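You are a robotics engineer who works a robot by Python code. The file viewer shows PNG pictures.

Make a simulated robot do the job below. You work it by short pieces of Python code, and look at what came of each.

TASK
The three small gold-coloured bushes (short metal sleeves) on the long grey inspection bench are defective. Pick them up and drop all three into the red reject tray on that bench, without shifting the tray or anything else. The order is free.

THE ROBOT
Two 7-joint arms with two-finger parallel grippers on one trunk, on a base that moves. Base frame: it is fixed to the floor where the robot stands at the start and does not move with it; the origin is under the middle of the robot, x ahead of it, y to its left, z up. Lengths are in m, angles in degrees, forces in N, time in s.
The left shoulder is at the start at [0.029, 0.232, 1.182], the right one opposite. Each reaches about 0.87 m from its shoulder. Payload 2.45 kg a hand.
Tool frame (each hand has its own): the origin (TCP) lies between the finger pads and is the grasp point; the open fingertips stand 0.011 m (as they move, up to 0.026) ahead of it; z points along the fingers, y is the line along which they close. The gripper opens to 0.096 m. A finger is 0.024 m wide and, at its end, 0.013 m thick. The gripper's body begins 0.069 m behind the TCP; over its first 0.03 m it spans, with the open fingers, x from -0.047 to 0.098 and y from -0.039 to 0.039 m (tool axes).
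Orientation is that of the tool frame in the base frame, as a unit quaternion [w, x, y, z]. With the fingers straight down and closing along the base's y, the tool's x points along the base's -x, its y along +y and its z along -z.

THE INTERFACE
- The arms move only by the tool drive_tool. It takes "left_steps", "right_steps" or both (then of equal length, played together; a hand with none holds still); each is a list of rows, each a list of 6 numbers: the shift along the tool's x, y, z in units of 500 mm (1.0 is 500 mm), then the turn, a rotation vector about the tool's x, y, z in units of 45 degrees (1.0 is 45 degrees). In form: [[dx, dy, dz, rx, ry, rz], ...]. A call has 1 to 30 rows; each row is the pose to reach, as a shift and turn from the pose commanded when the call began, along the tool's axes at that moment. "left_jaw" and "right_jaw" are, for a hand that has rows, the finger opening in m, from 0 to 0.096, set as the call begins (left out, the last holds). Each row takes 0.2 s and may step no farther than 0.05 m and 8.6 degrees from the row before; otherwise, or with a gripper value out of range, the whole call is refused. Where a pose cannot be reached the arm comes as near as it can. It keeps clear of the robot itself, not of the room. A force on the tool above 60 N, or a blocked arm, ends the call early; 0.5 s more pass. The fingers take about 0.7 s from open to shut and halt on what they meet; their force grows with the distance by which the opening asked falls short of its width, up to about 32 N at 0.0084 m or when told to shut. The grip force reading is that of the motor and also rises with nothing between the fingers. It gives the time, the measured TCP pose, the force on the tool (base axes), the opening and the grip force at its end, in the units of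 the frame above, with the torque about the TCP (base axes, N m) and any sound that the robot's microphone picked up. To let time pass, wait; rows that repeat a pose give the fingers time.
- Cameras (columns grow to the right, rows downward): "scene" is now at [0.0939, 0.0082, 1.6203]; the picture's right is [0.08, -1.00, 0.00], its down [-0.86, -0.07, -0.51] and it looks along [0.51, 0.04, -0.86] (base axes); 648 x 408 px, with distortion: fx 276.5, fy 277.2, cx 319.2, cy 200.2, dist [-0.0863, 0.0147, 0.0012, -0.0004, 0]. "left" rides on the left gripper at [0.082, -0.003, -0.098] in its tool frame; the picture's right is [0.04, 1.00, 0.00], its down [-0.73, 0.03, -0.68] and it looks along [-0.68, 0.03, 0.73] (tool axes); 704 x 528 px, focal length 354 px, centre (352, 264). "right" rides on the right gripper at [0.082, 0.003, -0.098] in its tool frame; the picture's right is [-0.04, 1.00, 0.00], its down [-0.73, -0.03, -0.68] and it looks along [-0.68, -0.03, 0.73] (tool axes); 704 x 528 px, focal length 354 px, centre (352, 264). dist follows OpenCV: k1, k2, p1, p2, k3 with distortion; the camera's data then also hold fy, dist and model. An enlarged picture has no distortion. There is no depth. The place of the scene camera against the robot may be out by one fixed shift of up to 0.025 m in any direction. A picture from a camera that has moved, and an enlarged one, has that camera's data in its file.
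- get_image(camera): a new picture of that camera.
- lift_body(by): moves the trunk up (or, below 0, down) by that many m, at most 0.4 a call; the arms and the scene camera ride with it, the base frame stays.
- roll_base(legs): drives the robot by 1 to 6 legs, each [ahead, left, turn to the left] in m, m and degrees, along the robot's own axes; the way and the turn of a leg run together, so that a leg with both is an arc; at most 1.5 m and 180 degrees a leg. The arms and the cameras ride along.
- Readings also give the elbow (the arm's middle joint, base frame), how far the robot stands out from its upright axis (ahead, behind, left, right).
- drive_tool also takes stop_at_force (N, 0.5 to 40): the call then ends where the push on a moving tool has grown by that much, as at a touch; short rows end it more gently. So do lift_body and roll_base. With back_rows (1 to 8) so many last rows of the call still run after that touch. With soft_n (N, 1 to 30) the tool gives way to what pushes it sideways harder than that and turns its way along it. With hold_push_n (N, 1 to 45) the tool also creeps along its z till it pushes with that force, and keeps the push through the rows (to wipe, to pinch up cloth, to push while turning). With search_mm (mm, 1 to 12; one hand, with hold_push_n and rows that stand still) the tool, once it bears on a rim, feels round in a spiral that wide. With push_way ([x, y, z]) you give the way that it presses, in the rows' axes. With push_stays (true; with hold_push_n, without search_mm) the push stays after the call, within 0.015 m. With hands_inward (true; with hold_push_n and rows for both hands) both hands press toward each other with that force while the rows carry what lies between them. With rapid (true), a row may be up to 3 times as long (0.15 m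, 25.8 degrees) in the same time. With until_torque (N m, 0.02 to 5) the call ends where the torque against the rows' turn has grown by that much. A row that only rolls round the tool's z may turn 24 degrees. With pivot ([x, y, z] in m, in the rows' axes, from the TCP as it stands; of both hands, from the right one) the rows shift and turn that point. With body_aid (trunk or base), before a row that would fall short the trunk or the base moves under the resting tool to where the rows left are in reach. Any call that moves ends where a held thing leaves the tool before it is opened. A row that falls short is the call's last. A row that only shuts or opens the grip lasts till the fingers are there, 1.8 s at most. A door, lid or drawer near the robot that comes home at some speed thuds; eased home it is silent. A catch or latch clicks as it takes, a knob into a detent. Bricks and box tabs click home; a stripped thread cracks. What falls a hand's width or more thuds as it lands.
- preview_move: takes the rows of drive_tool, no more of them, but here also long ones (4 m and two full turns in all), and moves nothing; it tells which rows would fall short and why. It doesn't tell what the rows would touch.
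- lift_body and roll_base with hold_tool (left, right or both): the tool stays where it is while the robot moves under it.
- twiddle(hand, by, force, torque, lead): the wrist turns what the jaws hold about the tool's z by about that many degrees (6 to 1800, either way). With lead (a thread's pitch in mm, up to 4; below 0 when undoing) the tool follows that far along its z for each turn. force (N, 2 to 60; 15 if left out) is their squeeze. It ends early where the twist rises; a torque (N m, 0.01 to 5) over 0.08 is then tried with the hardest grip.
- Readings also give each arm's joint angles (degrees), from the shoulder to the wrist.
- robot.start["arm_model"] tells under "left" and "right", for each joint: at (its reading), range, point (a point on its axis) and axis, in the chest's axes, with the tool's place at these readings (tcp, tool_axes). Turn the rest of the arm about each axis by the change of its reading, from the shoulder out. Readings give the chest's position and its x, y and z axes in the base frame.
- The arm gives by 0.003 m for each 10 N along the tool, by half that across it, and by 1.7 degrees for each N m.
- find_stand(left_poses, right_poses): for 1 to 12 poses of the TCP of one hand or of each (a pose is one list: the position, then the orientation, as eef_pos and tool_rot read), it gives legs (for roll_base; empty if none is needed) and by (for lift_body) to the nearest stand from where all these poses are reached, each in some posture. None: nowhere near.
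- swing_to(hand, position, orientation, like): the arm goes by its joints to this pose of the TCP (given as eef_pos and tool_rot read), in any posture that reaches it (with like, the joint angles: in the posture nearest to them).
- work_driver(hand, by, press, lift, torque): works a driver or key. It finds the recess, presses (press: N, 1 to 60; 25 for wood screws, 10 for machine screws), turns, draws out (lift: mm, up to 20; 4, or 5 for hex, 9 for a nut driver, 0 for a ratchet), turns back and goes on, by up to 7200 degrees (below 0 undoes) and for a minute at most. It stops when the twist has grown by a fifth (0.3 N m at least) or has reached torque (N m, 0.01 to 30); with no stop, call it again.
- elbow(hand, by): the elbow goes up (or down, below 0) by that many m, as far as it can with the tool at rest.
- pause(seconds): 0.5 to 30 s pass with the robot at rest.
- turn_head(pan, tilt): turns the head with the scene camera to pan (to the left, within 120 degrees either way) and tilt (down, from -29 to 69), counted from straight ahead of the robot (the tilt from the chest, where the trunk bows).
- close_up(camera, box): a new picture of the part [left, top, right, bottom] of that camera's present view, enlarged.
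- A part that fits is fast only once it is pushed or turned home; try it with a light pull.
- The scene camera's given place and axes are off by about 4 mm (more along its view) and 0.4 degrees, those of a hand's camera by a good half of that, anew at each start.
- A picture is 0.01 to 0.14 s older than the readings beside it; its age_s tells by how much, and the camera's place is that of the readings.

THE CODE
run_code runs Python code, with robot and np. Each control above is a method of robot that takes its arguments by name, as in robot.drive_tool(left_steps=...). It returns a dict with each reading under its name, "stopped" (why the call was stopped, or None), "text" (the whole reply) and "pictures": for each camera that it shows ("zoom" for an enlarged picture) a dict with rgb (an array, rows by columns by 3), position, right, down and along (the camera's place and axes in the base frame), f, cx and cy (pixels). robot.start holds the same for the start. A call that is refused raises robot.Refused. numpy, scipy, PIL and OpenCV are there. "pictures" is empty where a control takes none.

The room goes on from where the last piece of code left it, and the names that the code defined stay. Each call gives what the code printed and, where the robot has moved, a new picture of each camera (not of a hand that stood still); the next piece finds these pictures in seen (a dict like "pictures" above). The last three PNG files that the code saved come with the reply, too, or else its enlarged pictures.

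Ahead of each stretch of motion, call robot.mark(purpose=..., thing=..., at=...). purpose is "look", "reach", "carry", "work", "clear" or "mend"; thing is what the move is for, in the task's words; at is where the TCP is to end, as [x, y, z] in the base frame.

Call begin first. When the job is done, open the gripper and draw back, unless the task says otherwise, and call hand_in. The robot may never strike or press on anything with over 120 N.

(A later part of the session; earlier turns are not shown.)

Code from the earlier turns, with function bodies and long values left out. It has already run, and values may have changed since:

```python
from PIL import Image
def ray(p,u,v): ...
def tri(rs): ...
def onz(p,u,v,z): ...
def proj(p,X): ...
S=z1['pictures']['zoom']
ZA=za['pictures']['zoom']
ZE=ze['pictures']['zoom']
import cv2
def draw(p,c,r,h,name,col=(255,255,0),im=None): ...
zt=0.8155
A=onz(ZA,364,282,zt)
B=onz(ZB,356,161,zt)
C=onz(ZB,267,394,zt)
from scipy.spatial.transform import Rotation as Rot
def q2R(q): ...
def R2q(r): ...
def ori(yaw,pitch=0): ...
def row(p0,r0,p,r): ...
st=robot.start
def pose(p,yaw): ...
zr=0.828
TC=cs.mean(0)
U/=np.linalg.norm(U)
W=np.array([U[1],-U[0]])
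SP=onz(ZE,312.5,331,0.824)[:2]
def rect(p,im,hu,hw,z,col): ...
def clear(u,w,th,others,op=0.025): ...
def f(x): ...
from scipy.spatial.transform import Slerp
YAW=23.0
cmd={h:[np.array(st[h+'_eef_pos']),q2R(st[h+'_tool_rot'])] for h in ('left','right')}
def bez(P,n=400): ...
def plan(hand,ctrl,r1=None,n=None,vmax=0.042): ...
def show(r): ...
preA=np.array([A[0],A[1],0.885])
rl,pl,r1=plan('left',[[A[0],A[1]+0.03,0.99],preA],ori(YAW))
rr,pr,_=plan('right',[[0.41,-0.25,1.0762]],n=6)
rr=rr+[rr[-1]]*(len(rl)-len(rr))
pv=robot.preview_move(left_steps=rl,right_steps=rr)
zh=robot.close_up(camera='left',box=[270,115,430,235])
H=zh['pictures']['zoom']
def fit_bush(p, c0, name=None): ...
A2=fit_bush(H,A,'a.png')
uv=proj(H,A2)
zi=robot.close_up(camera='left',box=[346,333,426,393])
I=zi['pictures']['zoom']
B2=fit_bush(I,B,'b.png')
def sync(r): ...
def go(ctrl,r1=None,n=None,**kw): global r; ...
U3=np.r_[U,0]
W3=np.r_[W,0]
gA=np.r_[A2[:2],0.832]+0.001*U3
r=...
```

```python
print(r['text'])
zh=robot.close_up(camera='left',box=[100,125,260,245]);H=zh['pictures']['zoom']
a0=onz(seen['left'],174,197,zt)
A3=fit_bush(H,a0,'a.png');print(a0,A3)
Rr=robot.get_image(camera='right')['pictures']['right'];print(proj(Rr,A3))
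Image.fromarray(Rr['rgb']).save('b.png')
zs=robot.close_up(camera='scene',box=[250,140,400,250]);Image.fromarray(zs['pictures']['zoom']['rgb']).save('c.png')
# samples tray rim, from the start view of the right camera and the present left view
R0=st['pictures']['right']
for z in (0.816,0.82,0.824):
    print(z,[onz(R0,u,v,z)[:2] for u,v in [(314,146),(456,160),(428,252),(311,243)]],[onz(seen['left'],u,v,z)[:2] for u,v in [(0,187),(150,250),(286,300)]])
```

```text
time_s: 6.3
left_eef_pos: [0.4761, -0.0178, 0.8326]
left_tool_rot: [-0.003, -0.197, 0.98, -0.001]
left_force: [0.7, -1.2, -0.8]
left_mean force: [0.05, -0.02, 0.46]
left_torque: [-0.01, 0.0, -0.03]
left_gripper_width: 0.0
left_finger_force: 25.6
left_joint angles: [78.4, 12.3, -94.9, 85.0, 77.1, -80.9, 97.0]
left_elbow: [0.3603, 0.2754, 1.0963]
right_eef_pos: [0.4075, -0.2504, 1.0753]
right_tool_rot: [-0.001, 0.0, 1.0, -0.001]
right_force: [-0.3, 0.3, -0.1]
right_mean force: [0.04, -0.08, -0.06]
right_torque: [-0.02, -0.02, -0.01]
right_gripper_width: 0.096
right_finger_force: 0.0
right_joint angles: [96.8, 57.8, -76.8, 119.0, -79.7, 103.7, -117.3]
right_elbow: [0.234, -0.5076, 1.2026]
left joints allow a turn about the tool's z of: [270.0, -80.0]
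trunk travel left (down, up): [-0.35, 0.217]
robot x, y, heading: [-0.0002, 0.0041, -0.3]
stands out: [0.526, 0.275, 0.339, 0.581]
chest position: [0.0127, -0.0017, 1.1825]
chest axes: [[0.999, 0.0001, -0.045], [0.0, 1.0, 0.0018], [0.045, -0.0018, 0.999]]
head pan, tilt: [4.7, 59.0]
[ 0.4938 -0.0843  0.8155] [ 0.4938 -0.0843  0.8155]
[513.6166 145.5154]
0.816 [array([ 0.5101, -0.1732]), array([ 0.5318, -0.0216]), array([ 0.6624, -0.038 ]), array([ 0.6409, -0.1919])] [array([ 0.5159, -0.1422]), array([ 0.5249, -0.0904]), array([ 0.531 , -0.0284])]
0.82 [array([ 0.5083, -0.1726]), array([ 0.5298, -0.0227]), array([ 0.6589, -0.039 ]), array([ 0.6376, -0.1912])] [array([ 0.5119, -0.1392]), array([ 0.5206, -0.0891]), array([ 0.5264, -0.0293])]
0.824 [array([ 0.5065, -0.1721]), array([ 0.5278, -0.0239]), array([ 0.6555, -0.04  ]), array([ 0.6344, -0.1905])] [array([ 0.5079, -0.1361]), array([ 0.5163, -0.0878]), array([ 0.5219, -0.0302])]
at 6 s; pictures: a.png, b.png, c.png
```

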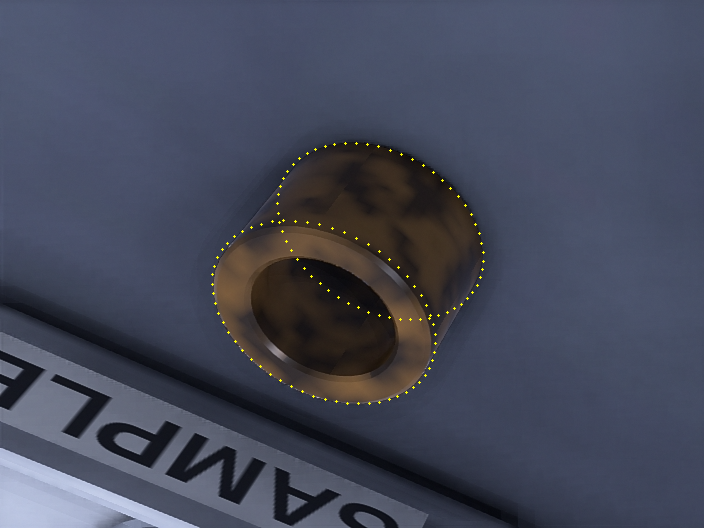

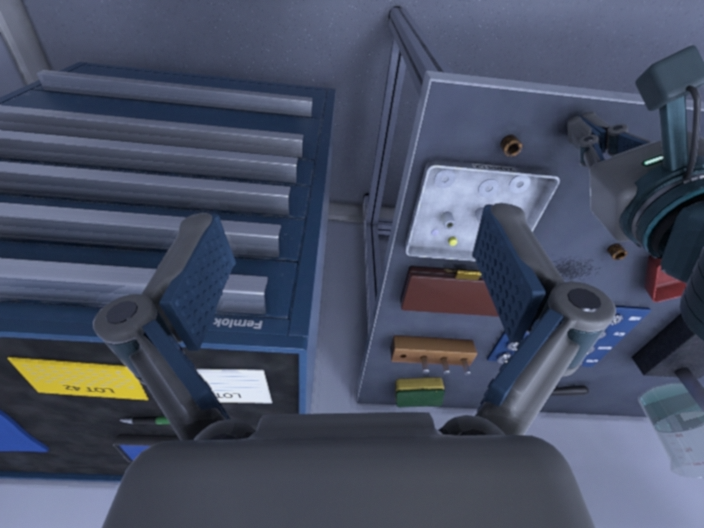

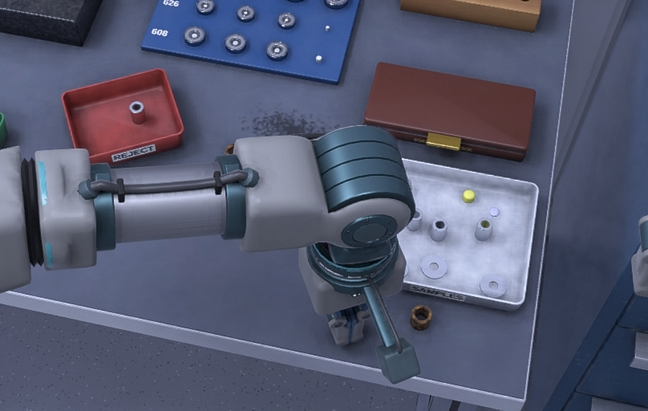

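```python
zr_=robot.close_up(camera='right',box=[482,122,542,167])['pictures']['zoom']
A3r=fit_bush(zr_,A3);print(A3r,tri([ray(zr_,*proj(zr_,A3r)),ray(H,*proj(H,A3))]))
gA=np.array([0.4935,-0.0838,0.832])
sync(r)
p0=cmd['left'][0]
ctrl=[[p0[0],p0[1],0.905],[gA[0],gA[1],0.90],[gA[0],gA[1],0.88],gA]
print(plan('left',ctrl,ori(-6),10)[1])
robot.mark(purpose='mend',thing='gold-coloured bush near the bench edge',at=gA.tolist())
go(ctrl,ori(-6),n=10,left_jaw=0.044)
```

```text
[ 0.497  -0.0841  0.8155] (array([ 0.4961, -0.0844,  0.8144]), [0.0013, 0.0013])
[[ 0.4761 -0.0179  0.8363]
 [ 0.4764 -0.0189  0.8472]
 [ 0.4778 -0.0241  0.8646]
 [ 0.481  -0.0363  0.8806]
 [ 0.4857 -0.0543  0.8884]
 [ 0.4906 -0.0727  0.8826]
 [ 0.493  -0.0818  0.8648]
 [ 0.4935 -0.0837  0.8466]
 [ 0.4935 -0.0838  0.8357]
 [ 0.4935 -0.0838  0.832 ]]
{'stopped': None, 'time_s': 8.7, 'left_eef_pos': [0.4926, -0.0838, 0.829], 'left_tool_rot': [-0.002, 0.053, 0.999, 0.001], 'left_force': [-0.5, 0.3, 0.0], 'left_torque': [0.02, 0.01, 0.0], 'left_gripper_width': 0.0444, 'left_finger_force': 0.1, 'left_joint angles': [78.9, 0.0, -95.8, 69.7, 79.1, -80.1, 65.2], 'left_elbow': [0.3624, 0.2002, 1.1], 'right_eef_pos': [0.4075, -0.2503, 1.0753], 'chest position': [0.0128, -0.0022, 1.1826]}
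at 9 s; pictures: scene, left, 035_zoom.png
```

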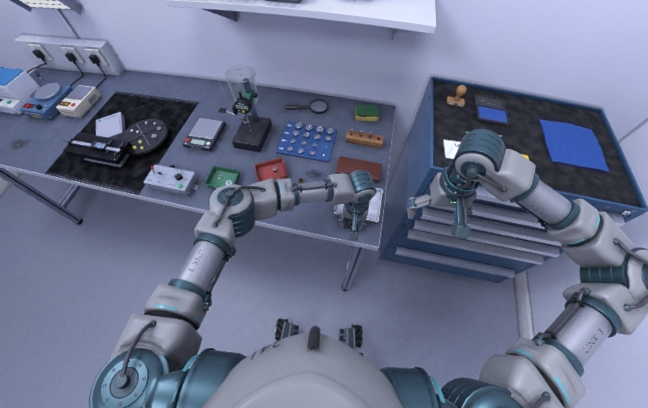

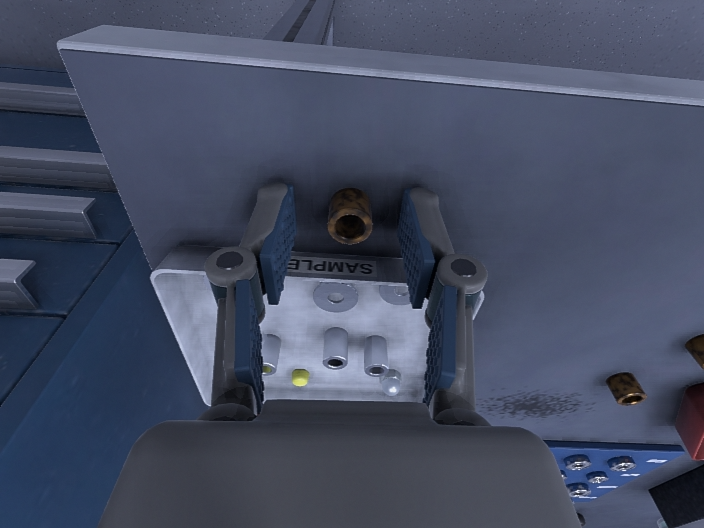

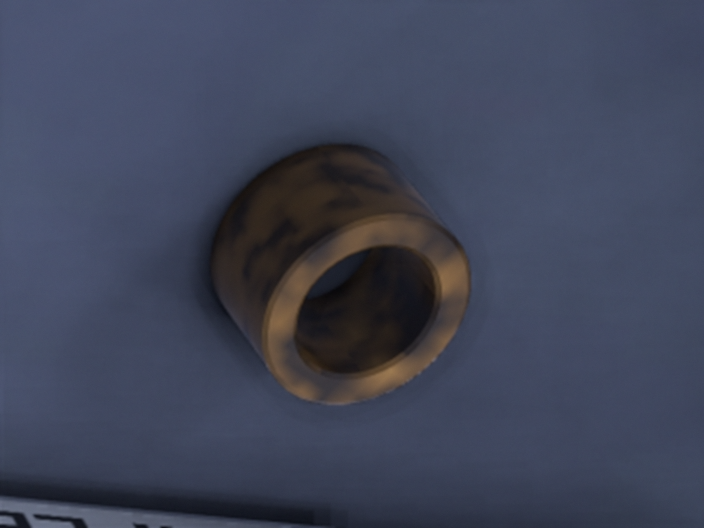

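```python
robot.mark(purpose='reach',thing='gold-coloured bush near the bench edge',at=gA.tolist())
r=robot.drive_tool(left_steps=[[0]*6],left_jaw=0.0);show(r)
zh=robot.close_up(camera='left',box=[280,160,420,265])
```

```text
{'stopped': None, 'time_s': 9.4, 'left_eef_pos': [0.4936, -0.0844, 0.8294], 'left_tool_rot': [-0.002, 0.053, 0.999, 0.002], 'left_force': [-0.1, -0.1, 0.7], 'left_mean force': [0.12, 0.08, -0.04], 'left_torque': [0.02, 0.01, 0.03], 'left_gripper_width': 0.0181, 'left_finger_force': 32.0, 'left_joint angles': [78.9, -0.1, -95.7, 69.5, 79.3, -80.2, 65.1], 'left_elbow': [0.3624, 0.2002, 1.1], 'right_eef_pos': [0.4075, -0.2505, 1.0752], 'chest position': [0.0128, -0.0023, 1.1826]}
at 9 s; pictures: scene, left, 040_zoom.png
```

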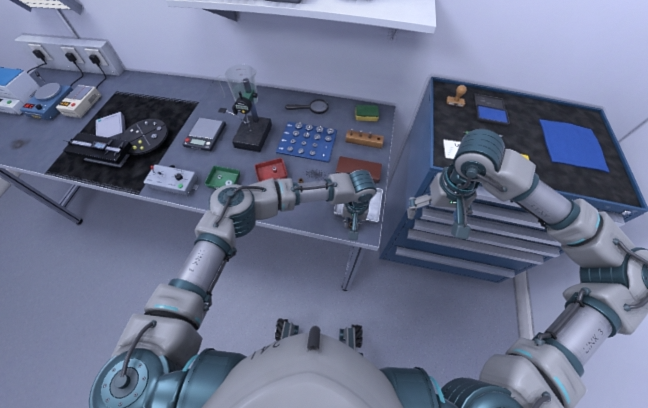

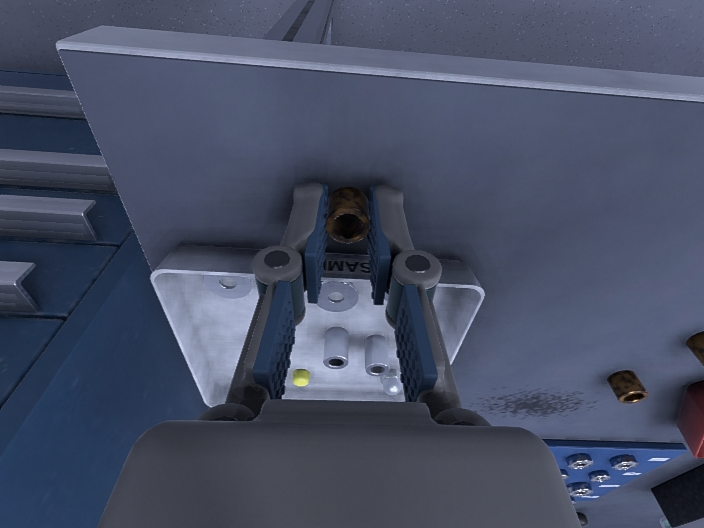

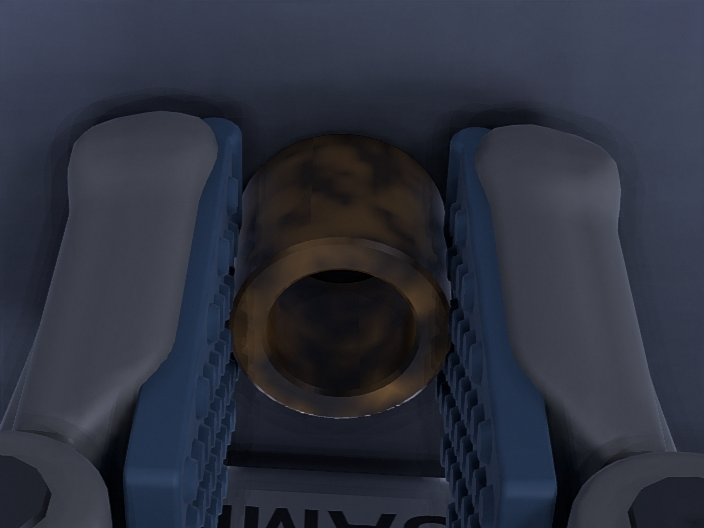

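```python
def spot(u,w,z): return np.r_[TC+u*U+w*W,z]
sync(r);p0=cmd['left'][0]
s1=spot(0.013,-0.019,0.870)
ctrl=[[p0[0],p0[1],0.95],[s1[0],s1[1],0.96],s1]
robot.mark(purpose='carry',thing='first bush to the red reject tray',at=spot(0.013,-0.019,0.84).tolist())
go(ctrl,ori(YAW),n=14)
zh=robot.close_up(camera='left',box=[200,100,480,310])
```

```text
{'stopped': None, 'time_s': 13.2, 'left_eef_pos': [0.6554, 0.2164, 0.8709], 'left_tool_rot': [0.0, -0.197, 0.98, 0.001], 'left_force': [-0.4, 0.0, -0.9], 'left_torque': [0.01, 0.0, -0.01], 'left_gripper_width': 0.0181, 'left_finger_force': 31.4, 'left_joint angles': [82.5, 20.9, -89.2, 46.6, 85.0, -81.6, 48.8], 'left_elbow': [0.3539, 0.326, 1.1282], 'right_eef_pos': [0.4075, -0.2503, 1.0753], 'chest position': [0.0131, -0.0015, 1.1845]}
at 13 s; pictures: scene, left, 044_zoom.png
```

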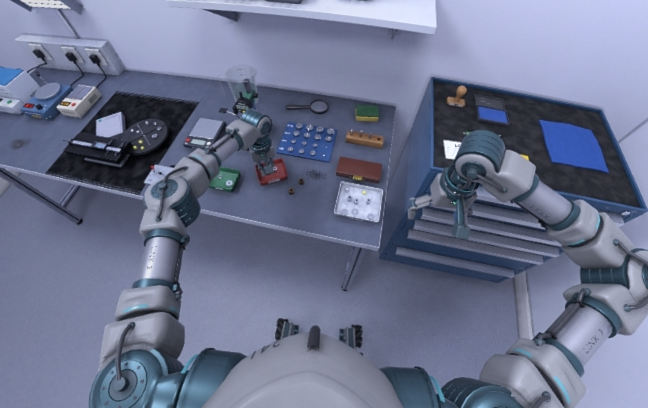

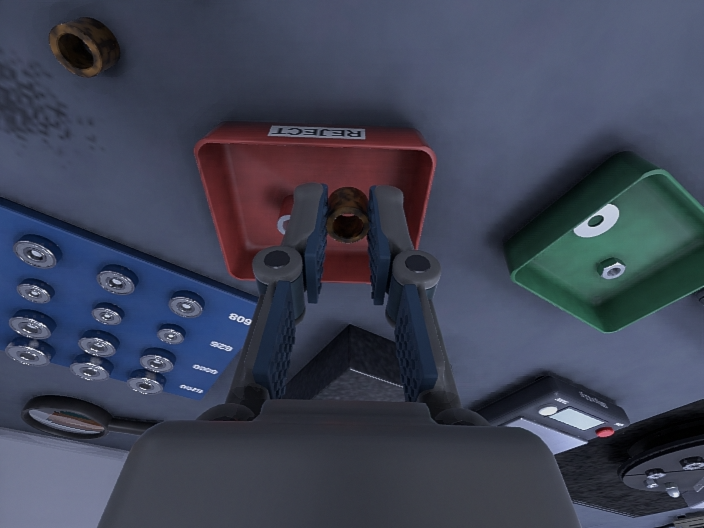

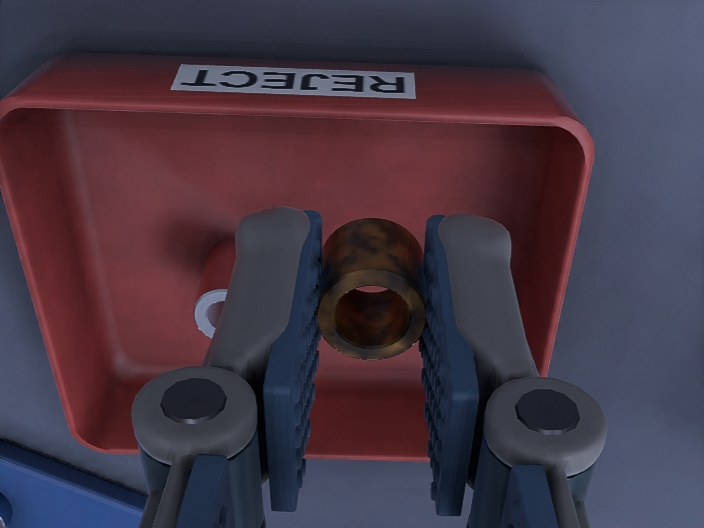

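```python
H=zh['pictures']['zoom'];im=H['rgb'].copy()
rect(H,im,0.049,0.039,zr,(255,255,0))
def foot(p,im,c,z,h=0.027,col=(0,255,0)):
    for t in np.linspace(-1,1,30):
        for a,b in ((t*h,.012),(t*h,-.012),(h,t*.012),(-h,t*.012)):
            u,v=proj(p,np.r_[c[:2]+a*U+b*W,z]);cv2.circle(im,(int(u),int(v)),1,col,-1)
foot(H,im,np.array(r['left_eef_pos']),zr)
draw(H,np.r_[SP,0.824],0.0065,0.02,'a.png',im=im,col=(0,255,255))
print(tri([ray(H,170,90),ray(ZE,192,181)]),tri([ray(H,416,98),ray(ZE,332,126)]))
Lp=seen['left'];print(fit_bush(Lp,C),C)
```

```text
(array([0.6513, 0.1745, 0.8181]), [0.0016, 0.0016]) (array([0.635 , 0.2135, 0.818 ]), [0.0013, 0.0013])
[0.6532 0.0992 0.8155] [0.6498 0.1009 0.8155]
at 13 s; pictures: a.png
```

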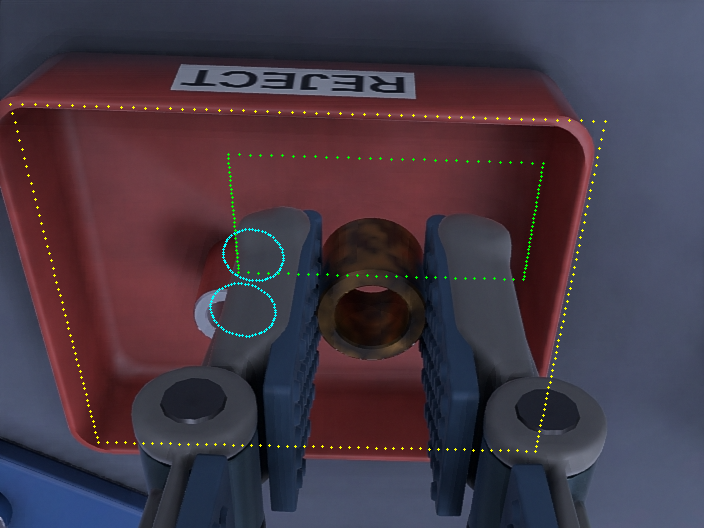

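```python
sync(r)
d1=spot(0.012,-0.018,0.839)
robot.mark(purpose='carry',thing='first bush to the red reject tray',at=d1.tolist())
go([d1],n=4)
if r['stopped'] is None and np.linalg.norm(r['left_force'])<3:
    robot.mark(purpose='clear',thing='first bush in the red reject tray',at=d1.tolist())
    r=robot.drive_tool(left_steps=[[0]*6],left_jaw=0.027);show(r)
    Image.fromarray(r['pictures']['left']['rgb']).save('a.png')
    sync(r);p0=cmd['left'][0]
    gB=np.array([0.6075,0.1308,0.831]);preB=gB+[0,0,0.04]
    ctrl=[[p0[0],p0[1],0.90],[p0[0],p0[1],0.90],[gB[0],gB[1],0.905],preB]
    print(plan('left',ctrl,None,8)[1])
    robot.mark(purpose='reach',thing='second gold-coloured bush',at=gB.tolist())
    go(ctrl,n=8)
```

```text
{'stopped': None, 'time_s': 15.0, 'left_eef_pos': [0.6564, 0.217, 0.8404], 'left_tool_rot': [0.001, -0.197, 0.98, 0.0], 'left_force': [0.3, -0.6, 0.5], 'left_torque': [0.0, 0.03, 0.03], 'left_gripper_width': 0.0181, 'left_finger_force': 32.0, 'left_joint angles': [79.7, 18.9, -88.8, 42.3, 84.0, -79.0, 46.6], 'left_elbow': [0.3535, 0.3137, 1.1128], 'right_eef_pos': [0.4075, -0.2503, 1.0753], 'chest position': [0.0131, -0.0015, 1.1845]}
{'stopped': None, 'time_s': 15.6, 'left_eef_pos': [0.6563, 0.2173, 0.8407], 'left_tool_rot': [0.0, -0.197, 0.98, 0.001], 'left_force': [0.1, -0.5, 0.1], 'left_mean force': [0.01, -0.26, -0.27], 'left_torque': [0.0, 0.01, 0.01], 'left_gripper_width': 0.0267, 'left_finger_force': 0.5, 'left_joint angles': [79.8, 18.9, -88.8, 42.2, 84.0, -79.1, 46.6], 'left_elbow': [0.3551, 0.3147, 1.1149], 'right_eef_pos': [0.4075, -0.2503, 1.0753], 'chest position': [0.013, -0.0015, 1.1845]}
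Traceback (most recent call last):
  File "code15", line 9, in <module>
    Image.fromarray(r['pictures']['left']['rgb']).save('a.png')
                    ~~~~~~~~~~~~~^^^^^^^^
KeyError: 'left'
at 16 s; pictures: scene, left
```

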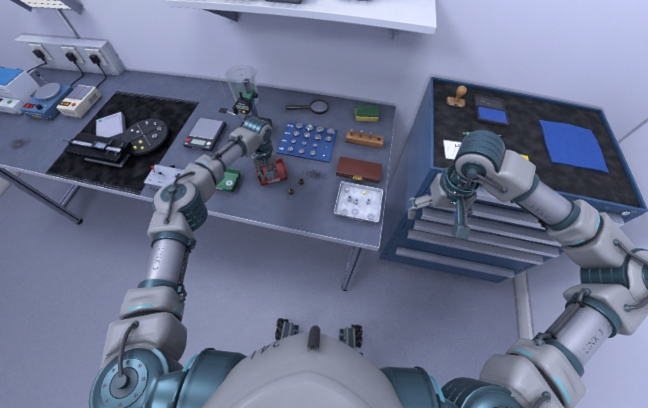

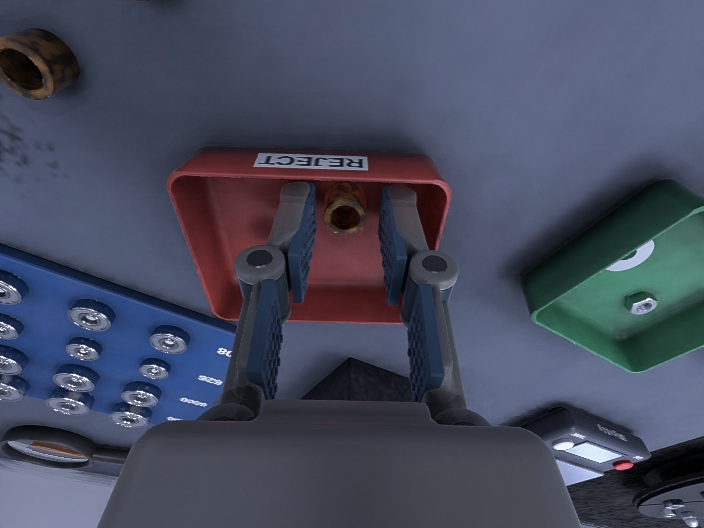

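```python
sync(r);p0=cmd['left'][0]
gB=np.array([0.6075,0.1308,0.831]);preB=gB+[0,0,0.04]
ctrl=[[p0[0],p0[1],0.90],[p0[0],p0[1],0.90],[gB[0],gB[1],0.905],preB]
print(plan('left',ctrl,None,8)[1])
robot.mark(purpose='reach',thing='second gold-coloured bush',at=gB.tolist())
go(ctrl,n=8)
zh=robot.close_up(camera='left',box=[270,115,430,235]);H=zh['pictures']['zoom']
B2=fit_bush(H,B,'a.png');print(B2,B)
```

```text
[[0.6563 0.2173 0.8465]
 [0.656  0.2168 0.864 ]
 [0.6513 0.2085 0.8876]
 [0.6394 0.1873 0.8961]
 [0.6266 0.1646 0.8953]
 [0.6143 0.1428 0.8882]
 [0.6081 0.1318 0.8767]
 [0.6075 0.1308 0.871 ]]
{'stopped': None, 'time_s': 17.8, 'left_eef_pos': [0.6085, 0.1281, 0.8699], 'left_tool_rot': [0.0, -0.197, 0.98, 0.001], 'left_force': [0.2, -0.4, 0.2], 'left_torque': [-0.04, 0.0, 0.01], 'left_gripper_width': 0.0262, 'left_finger_force': 0.1, 'left_joint angles': [82.0, 20.5, -89.9, 63.7, 82.7, -82.5, 66.5], 'left_elbow': [0.3534, 0.324, 1.1217], 'right_eef_pos': [0.4075, -0.2505, 1.0752], 'chest position': [0.0134, -0.0015, 1.1848]}
[0.6085 0.1284 0.8155] [0.6065 0.131  0.8155]
at 18 s; pictures: scene, left, a.png
```

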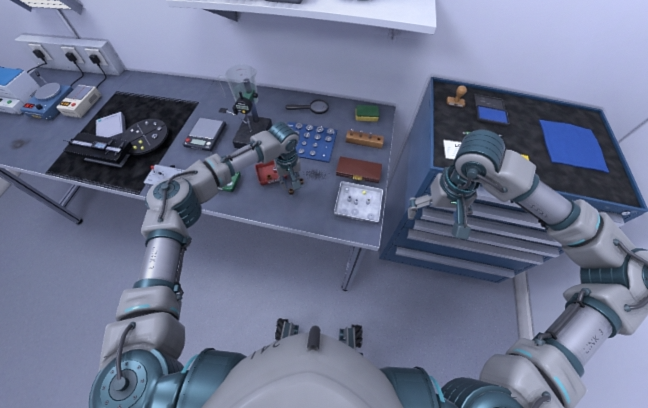

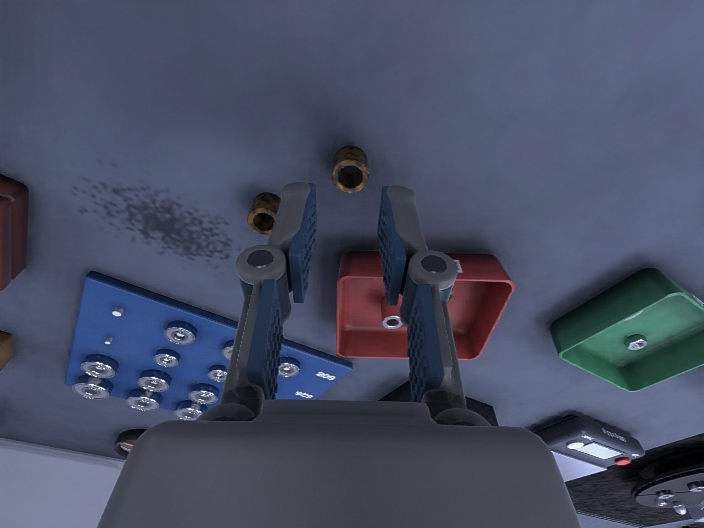

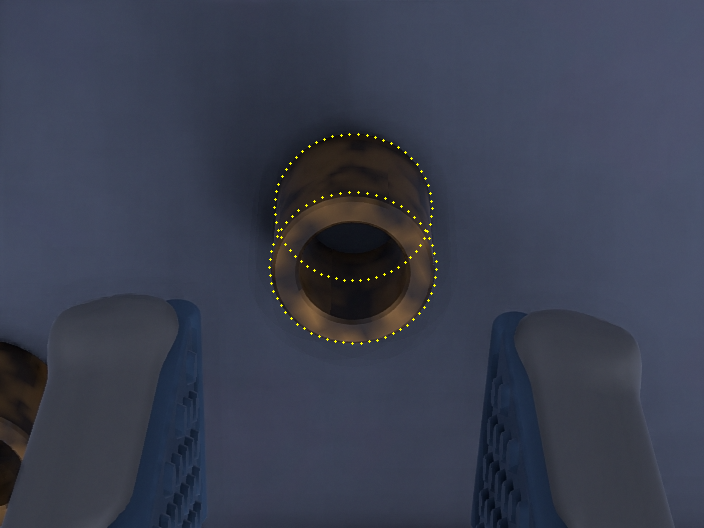

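```python
def between():
    p=robot.close_up(camera='left',box=[280,160,420,265])['pictures']['zoom']
    tcp=np.array(r['left_eef_pos']);c=fit_bush(p,np.r_[tcp[:2],zt],'b.png')
    u,v=proj(p,c+[0,0,-0.007]+(-0.009)*W3);px=p['rgb'][int(v)-8:int(v)+8,int(u)-25:int(u)+25].reshape(-1,3).mean(0)
    print('offset',c-tcp,'colour',px)
    return np.linalg.norm((c-tcp)[:2])<0.004 and px[0]>px[2]
sync(r)
gB=np.r_[B2[:2],0.8315]+0.001*U3
go([gB],n=5,left_jaw=0.042)
if r['stopped'] is None and between():
    r=robot.drive_tool(left_steps=[[0]*6],left_jaw=0.0);show(r)
    if 0.014<r['left_gripper_width']<0.021:
        sync(r);p0=cmd['left'][0]
        d2=spot(0.028,0.020,0.8585)
        ctrl=[[p0[0],p0[1],0.905],[p0[0],p0[1],0.89],[d2[0],d2[1],0.90],d2]
        print(plan('left',ctrl,None,9)[1])
        robot.mark(purpose='carry',thing='second bush to the red reject tray',at=d2.tolist())
        go(ctrl,n=9)
        zh=robot.close_up(camera='left',box=[150,80,450,305]);Image.fromarray(zh['pictures']['zoom']['rgb']).save('a.png')
```

```text
{'stopped': None, 'time_s': 19.5, 'left_eef_pos': [0.6079, 0.13, 0.8313], 'left_tool_rot': [0.0, -0.197, 0.98, 0.001], 'left_force': [-0.9, 0.7, 0.2], 'left_torque': [0.02, -0.02, -0.04], 'left_gripper_width': 0.0417, 'left_finger_force': 0.1, 'left_joint angles': [78.6, 19.3, -90.3, 60.6, 80.8, -79.5, 65.0], 'left_elbow': [0.3496, 0.3164, 1.1076], 'right_eef_pos': [0.4075, -0.2504, 1.0752], 'chest position': [0.0134, -0.0015, 1.1848]}
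offset [ 0.0013 -0.0022 -0.0158] colour [42.3462 32.2912 24.0225]
{'stopped': None, 'time_s': 20.3, 'left_eef_pos': [0.6074, 0.13, 0.8312], 'left_tool_rot': [-0.001, -0.2, 0.98, 0.002], 'left_force': [-0.1, 0.0, 1.1], 'left_mean force': [-0.17, -0.08, 0.51], 'left_torque': [0.0, -0.01, -0.01], 'left_gripper_width': 0.0175, 'left_finger_force': 31.6, 'left_joint angles': [78.6, 19.2, -90.2, 60.2, 80.8, -79.6, 65.0], 'left_elbow': [0.3554, 0.3152, 1.1024], 'right_eef_pos': [0.4074, -0.2504, 1.0753], 'chest position': [0.0132, -0.0015, 1.1849]}
[[0.6074 0.13   0.8371]
 [0.6077 0.1304 0.8549]
 [0.6134 0.1388 0.8817]
 [0.6291 0.1622 0.8903]
 [0.6457 0.1869 0.89  ]
 [0.6622 0.2114 0.8858]
 [0.6779 0.2346 0.8765]
 [0.6848 0.2449 0.8643]
 [0.6854 0.2458 0.8585]]
Traceback (most recent call last):
  File "code17", line 19, in <module>
    go(ctrl,n=9)
    ~~^^^^^^^^^^
  File "code9", line 8, in go
    assert 'every row is in reach' in pv['text'],pv['text']
           ^^^^^^^^^^^^^^^^^^^^^^^^^^^^^^^^^^^^^
AssertionError: left hand would fall short: row 9 (row 9: the arm is stretched; short by 0.007 m and 0.0 degrees; the last pose is in reach with the trunk moved by -0.05 m; with body_aid the robot looks for a place from which the rows are in reach)
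at 20 s; pictures: scene, left, b.png
```

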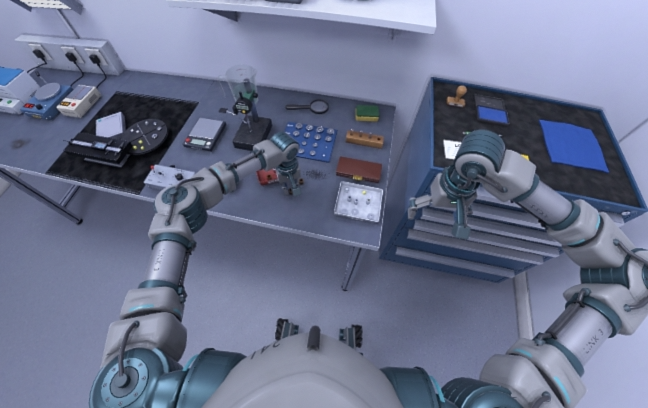

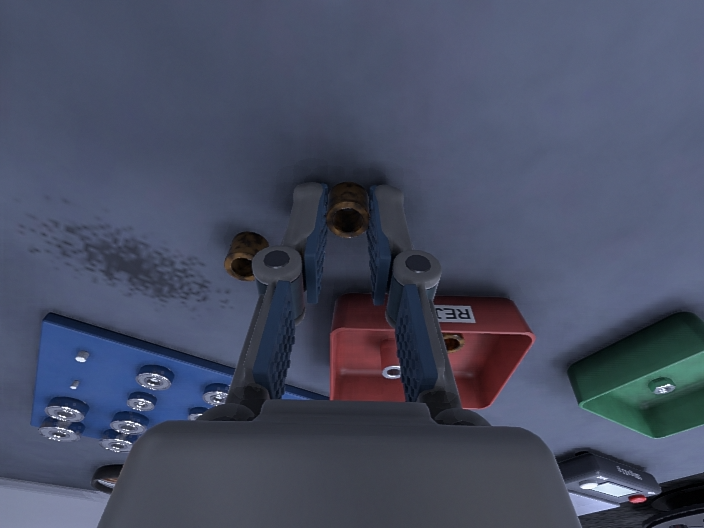

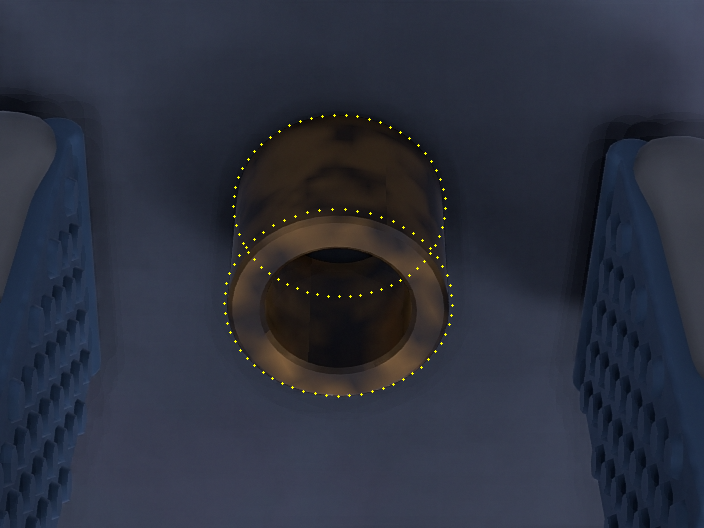

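```python
sync(r);p0=cmd['left'][0]
d2=spot(0.028,0.0165,0.8585)
ctrl=[[p0[0],p0[1],0.905],[p0[0],p0[1],0.89],[d2[0],d2[1],0.90],d2]
robot.mark(purpose='carry',thing='second bush to the red reject tray',at=d2.tolist())
go(ctrl,ori(YAW,6),n=9)
zh=robot.close_up(camera='left',box=[150,80,450,305]);H=zh['pictures']['zoom'];im=H['rgb'].copy()
tcp=np.array(r['left_eef_pos']);bc=tcp+q2R(r['left_tool_rot']).apply([0,0,0.023]);print('bush',bc,(bc[:2]-TC)@U,(bc[:2]-TC)@W)
draw(H,np.r_[bc[:2]-0.0015*U,0.818],0.009,0.014,'a.png',im=im)
```

```text
{'stopped': None, 'time_s': 23.2, 'left_eef_pos': [0.6813, 0.246, 0.8585], 'left_tool_rot': [0.052, -0.2, 0.978, 0.013], 'left_force': [0.5, 0.3, 0.1], 'left_torque': [0.0, 0.02, 0.03], 'left_gripper_width': 0.0175, 'left_finger_force': 31.6, 'left_joint angles': [82.1, 20.2, -90.2, 41.3, 81.8, -75.9, 45.5], 'left_elbow': [0.3583, 0.3224, 1.122], 'right_eef_pos': [0.4075, -0.2502, 1.0753], 'chest position': [0.0146, -0.0007, 1.1822]}
bush [0.6835 0.2471 0.8356] 0.029908826701725774 0.01872809505019885
at 23 s; pictures: scene, left, a.png
```

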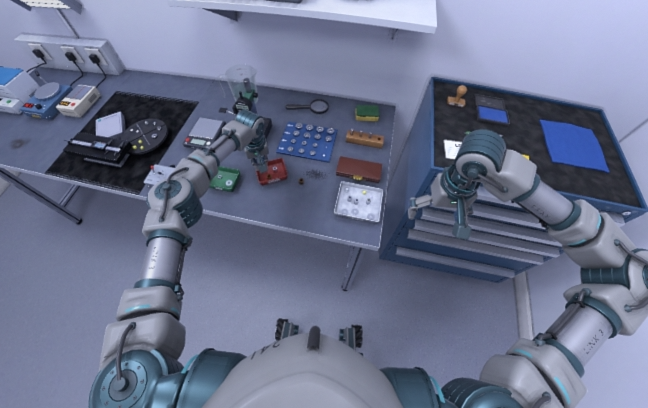

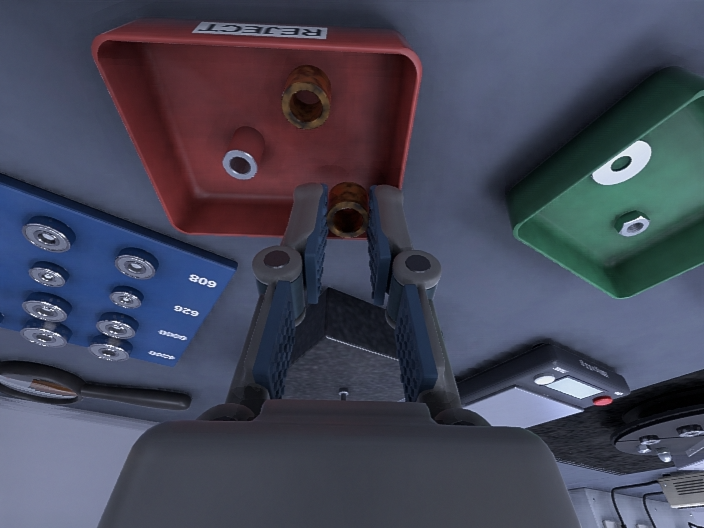

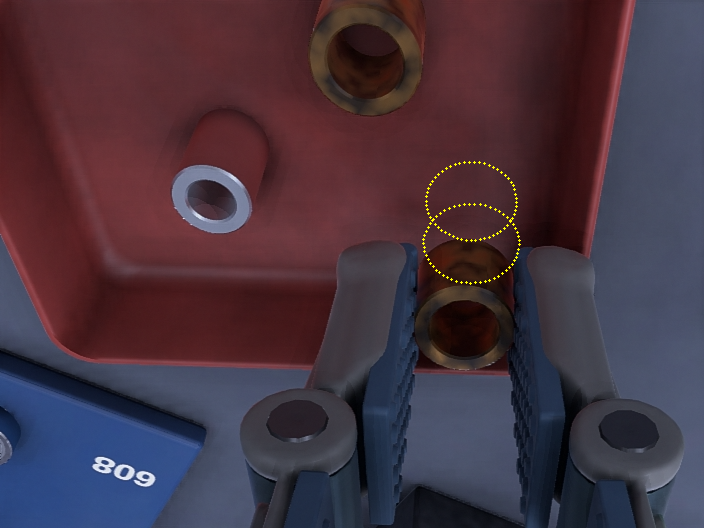

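```python
robot.mark(purpose='clear',thing='second bush in the red reject tray',at=d2.tolist())
r=robot.drive_tool(left_steps=[[0]*6],left_jaw=0.042);show(r)
Image.fromarray(robot.get_image(camera='left')['pictures']['left']['rgb']).save('b.png')
sync(r);p0=cmd['left'][0]
gC=np.array([0.6515,0.0995,0.832])-0.0024*W3;preC=gC+[0,0,0.036]
ctrl=[[p0[0]-0.003,p0[1]-0.01,0.895],[gC[0],gC[1]+0.005,0.90],preC]
robot.mark(purpose='reach',thing='third gold-coloured bush',at=gC.tolist())
go(ctrl,n=8)
zh=robot.close_up(camera='left',box=[270,115,430,235]);H=zh['pictures']['zoom']
C2=fit_bush(H,C,'a.png');print(C2,C)
```

```text
{'stopped': None, 'time_s': 24.0, 'left_eef_pos': [0.6814, 0.246, 0.8586], 'left_tool_rot': [0.051, -0.2, 0.978, 0.013], 'left_force': [0.7, -0.1, 0.6], 'left_mean force': [0.1, 0.3, -0.06], 'left_torque': [0.02, 0.02, 0.0], 'left_gripper_width': 0.0416, 'left_finger_force': 0.2, 'left_joint angles': [82.1, 20.0, -90.2, 41.0, 81.8, -76.0, 45.3], 'left_elbow': [0.3567, 0.3223, 1.122], 'right_eef_pos': [0.4075, -0.2501, 1.0753], 'chest position': [0.0146, -0.0007, 1.1822]}
{'stopped': None, 'time_s': 26.3, 'left_eef_pos': [0.6504, 0.0988, 0.8685], 'left_tool_rot': [0.051, -0.2, 0.978, 0.013], 'left_force': [-0.5, 1.5, -0.6], 'left_torque': [-0.02, -0.01, 0.0], 'left_gripper_width': 0.0416, 'left_finger_force': 0.0, 'left_joint angles': [83.0, 11.2, -91.3, 50.7, 79.1, -79.1, 64.0], 'left_elbow': [0.3673, 0.2715, 1.1245], 'right_eef_pos': [0.4075, -0.2504, 1.0753], 'chest position': [0.0144, -0.0013, 1.182]}
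[0.6522 0.0971 0.8155] [0.6498 0.1009 0.8155]
at 26 s; pictures: scene, left, b.png, a.png
```

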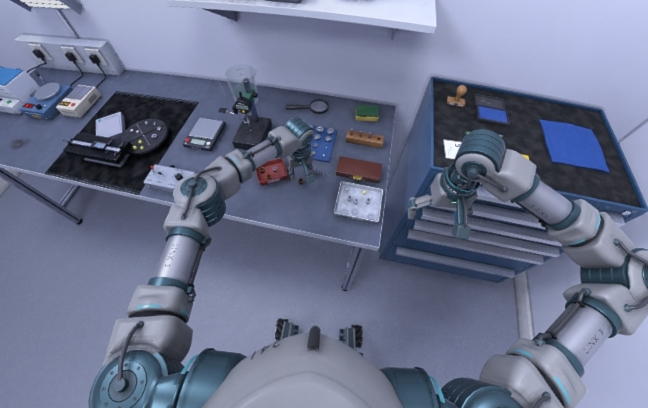

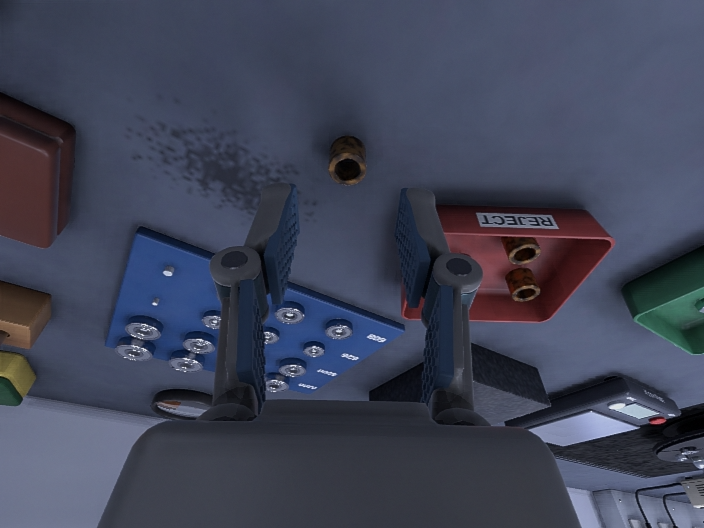

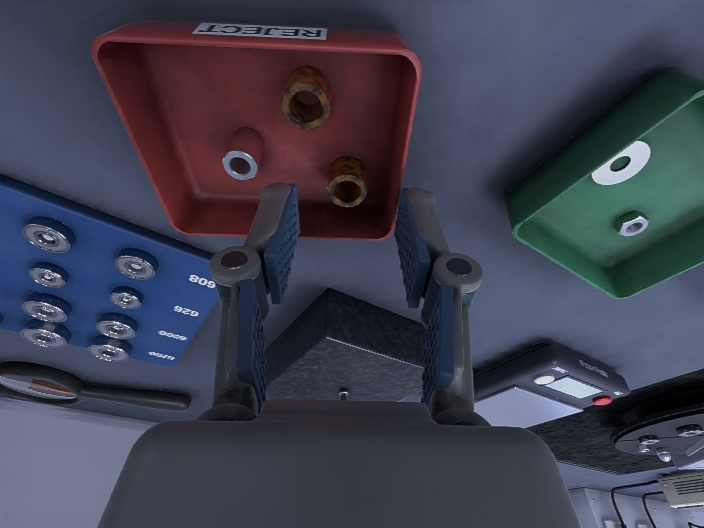

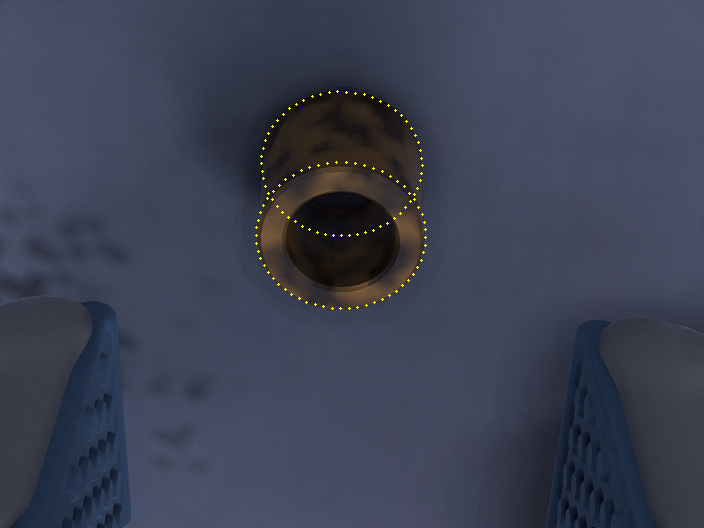

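```python
sync(r)
gC=np.r_[C2[:2],0.832]+0.0012*U3-0.0024*W3
robot.mark(purpose='reach',thing='third gold-coloured bush',at=gC.tolist())
go([gC],n=5)
def between():
    p=robot.close_up(camera='left',box=[280,160,420,265])['pictures']['zoom']
    t=np.array(r['left_eef_pos'])+q2R(r['left_tool_rot']).apply([0,0,0.023]);c=fit_bush(p,np.r_[t[:2],zt],'b.png')
    u,v=proj(p,c+[0,0,-0.007]+(-0.009)*W3);px=p['rgb'][int(v)-8:int(v)+8,int(u)-25:int(u)+25].reshape(-1,3).mean(0)
    print('offset',c-t,'colour',px)
    return np.linalg.norm((c-t)[:2])<0.0045 and px[0]>px[2]
if r['stopped'] is None and between():
    r=robot.drive_tool(left_steps=[[0]*6],left_jaw=0.0);show(r)
    if 0.014<r['left_gripper_width']<0.021:
        sync(r);p0=cmd['left'][0]
        d3=spot(-0.028,-0.023,0.8595)
        ctrl=[[p0[0],p0[1],0.895],[p0[0],p0[1],0.885],[d3[0],d3[1],0.89],d3]
        print(plan('left',ctrl,None,8)[1])
        robot.mark(purpose='carry',thing='third bush to the red reject tray',at=d3.tolist())
        go(ctrl,n=8)
        zh=robot.close_up(camera='left',box=[250,80,550,305]);H=zh['pictures']['zoom']
        tcp=np.array(r['left_eef_pos']);bc=tcp+q2R(r['left_tool_rot']).apply([0,0,0.023]);print('bush',bc,(bc[:2]-TC)@U,(bc[:2]-TC)@W)
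        draw(H,np.r_[bc[:2]-0.0015*U,0.818],0.009,0.014,'a.png')
```

```text
{'stopped': None, 'time_s': 27.6, 'left_eef_pos': [0.65, 0.0976, 0.83], 'left_tool_rot': [0.051, -0.199, 0.979, 0.014], 'left_force': [-1.3, 0.1, -0.3], 'left_torque': [-0.02, -0.02, 0.02], 'left_gripper_width': 0.0416, 'left_finger_force': 0.0, 'left_joint angles': [79.5, 9.3, -91.5, 46.9, 77.4, -76.0, 62.6], 'left_elbow': [0.3629, 0.2554, 1.1048], 'right_eef_pos': [0.4075, -0.2505, 1.0752], 'chest position': [0.0144, -0.0013, 1.182]}
offset [-0.0008 -0.0008  0.0084] colour [23.8012 18.53   16.3313]
{'stopped': None, 'time_s': 28.4, 'left_eef_pos': [0.6504, 0.0975, 0.8304], 'left_tool_rot': [0.049, -0.199, 0.979, 0.011], 'left_force': [0.9, -0.4, -0.1], 'left_mean force': [-0.38, -0.08, -0.02], 'left_torque': [-0.01, 0.01, 0.02], 'left_gripper_width': 0.0179, 'left_finger_force': 31.8, 'left_joint angles': [79.5, 9.4, -91.3, 46.8, 77.6, -75.9, 62.4], 'left_elbow': [0.3642, 0.259, 1.1026], 'right_eef_pos': [0.4075, -0.2504, 1.0752], 'chest position': [0.0144, -0.0013, 1.182]}
[[0.6504 0.0975 0.8356]
 [0.6505 0.0978 0.8511]
 [0.6515 0.1024 0.8736]
 [0.6558 0.1218 0.8837]
 [0.6607 0.1444 0.8823]
 [0.6655 0.1659 0.8753]
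 [0.6678 0.1765 0.8646]
 [0.668  0.1774 0.8595]]
{'stopped': None, 'time_s': 30.4, 'left_eef_pos': [0.6677, 0.176, 0.8605], 'left_tool_rot': [0.049, -0.199, 0.979, 0.011], 'left_force': [0.2, 0.2, 0.6], 'left_torque': [0.01, -0.01, -0.01], 'left_gripper_width': 0.0179, 'left_finger_force': 31.8, 'left_joint angles': [81.8, 17.0, -89.8, 47.6, 79.5, -77.5, 54.9], 'left_elbow': [0.3573, 0.3022, 1.1238], 'right_eef_pos': [0.4076, -0.2504, 1.0753], 'chest position': [0.014, -0.0014, 1.1824]}
bush [0.6698 0.1769 0.8376] -0.02911870410706431 -0.021530828439996104
at 30 s; pictures: scene, left, b.png, a.png
```

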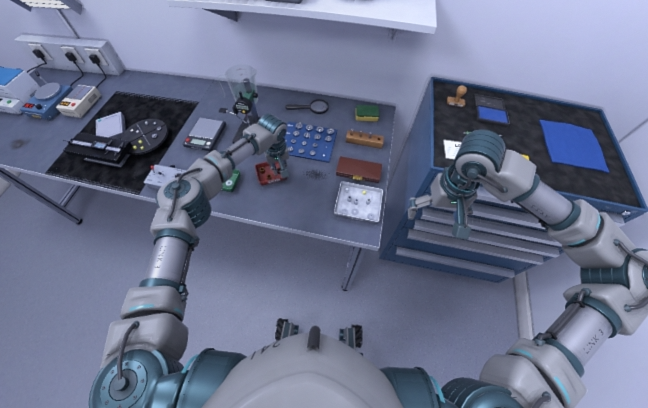

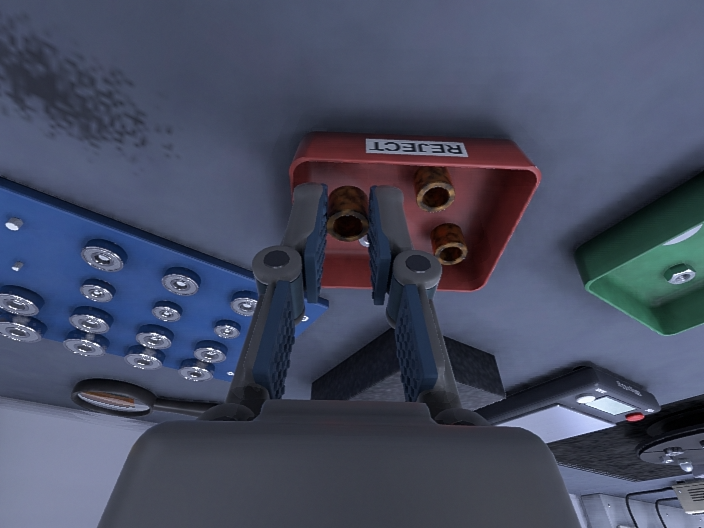

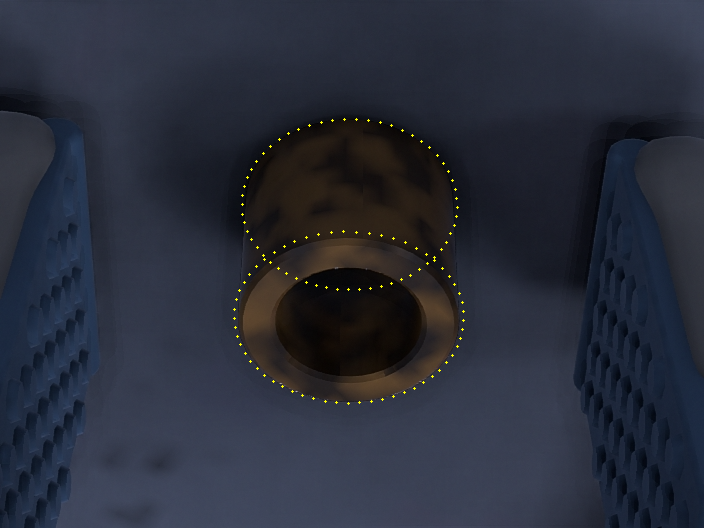

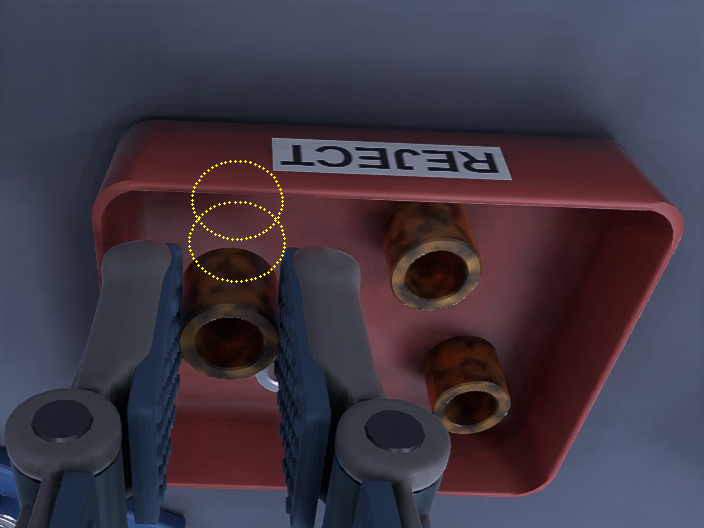

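```python
robot.mark(purpose='clear',thing='third bush in the red reject tray',at=d3.tolist())
r=robot.drive_tool(left_steps=[[0]*6],left_jaw=0.042);show(r)
sync(r);p0=cmd['left'][0]
end=np.array([0.57,0.23,1.0])
robot.mark(purpose='clear',thing='red reject tray',at=end.tolist())
go([[p0[0],p0[1],0.95],end],n=8,left_jaw=0.096)
zs=robot.close_up(camera='scene',box=[240,140,360,250]);S2=zs['pictures']['zoom']
Lp=robot.get_image(camera='left')['pictures']['left'];u,v=proj(Lp,np.r_[TC,0.815]);print(u,v)
zh=robot.close_up(camera='left',box=[int(u-90),int(v-68),int(u+90),int(v+67)]);H=zh['pictures']['zoom']
im=H['rgb'].copy();rect(H,im,0.049,0.039,zr,(255,255,0));Image.fromarray(im).save('a.png')
Image.fromarray(np.vstack([S['rgb'],S2['rgb']])).save('b.png')
```

```text
{'stopped': None, 'time_s': 31.0, 'left_eef_pos': [0.6673, 0.1759, 0.861], 'left_tool_rot': [0.049, -0.199, 0.979, 0.011], 'left_force': [-0.2, -0.5, 0.4], 'left_mean force': [0.0, 0.03, -0.11], 'left_torque': [0.04, 0.01, 0.0], 'left_gripper_width': 0.0416, 'left_finger_force': 0.0, 'left_joint angles': [81.8, 17.0, -89.8, 47.7, 79.5, -77.6, 55.0], 'left_elbow': [0.3573, 0.3022, 1.1238], 'right_eef_pos': [0.4075, -0.2505, 1.0752], 'chest position': [0.0139, -0.0014, 1.1824]}
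{'stopped': None, 'time_s': 33.5, 'left_eef_pos': [0.5697, 0.2311, 0.9984], 'left_tool_rot': [0.052, -0.199, 0.979, 0.012], 'left_force': [-0.3, -0.5, 0.0], 'left_torque': [-0.01, 0.01, 0.02], 'left_gripper_width': 0.0959, 'left_finger_force': 0.0, 'left_joint angles': [94.4, 41.0, -88.4, 88.2, 85.5, -90.9, 70.1], 'left_elbow': [0.3072, 0.4348, 1.1903], 'right_eef_pos': [0.4074, -0.2505, 1.0752], 'chest position': [0.0151, 0.0003, 1.1795]}
282.0733205919606 169.42460586397914
at 34 s; pictures: scene, left, a.png, b.png
```

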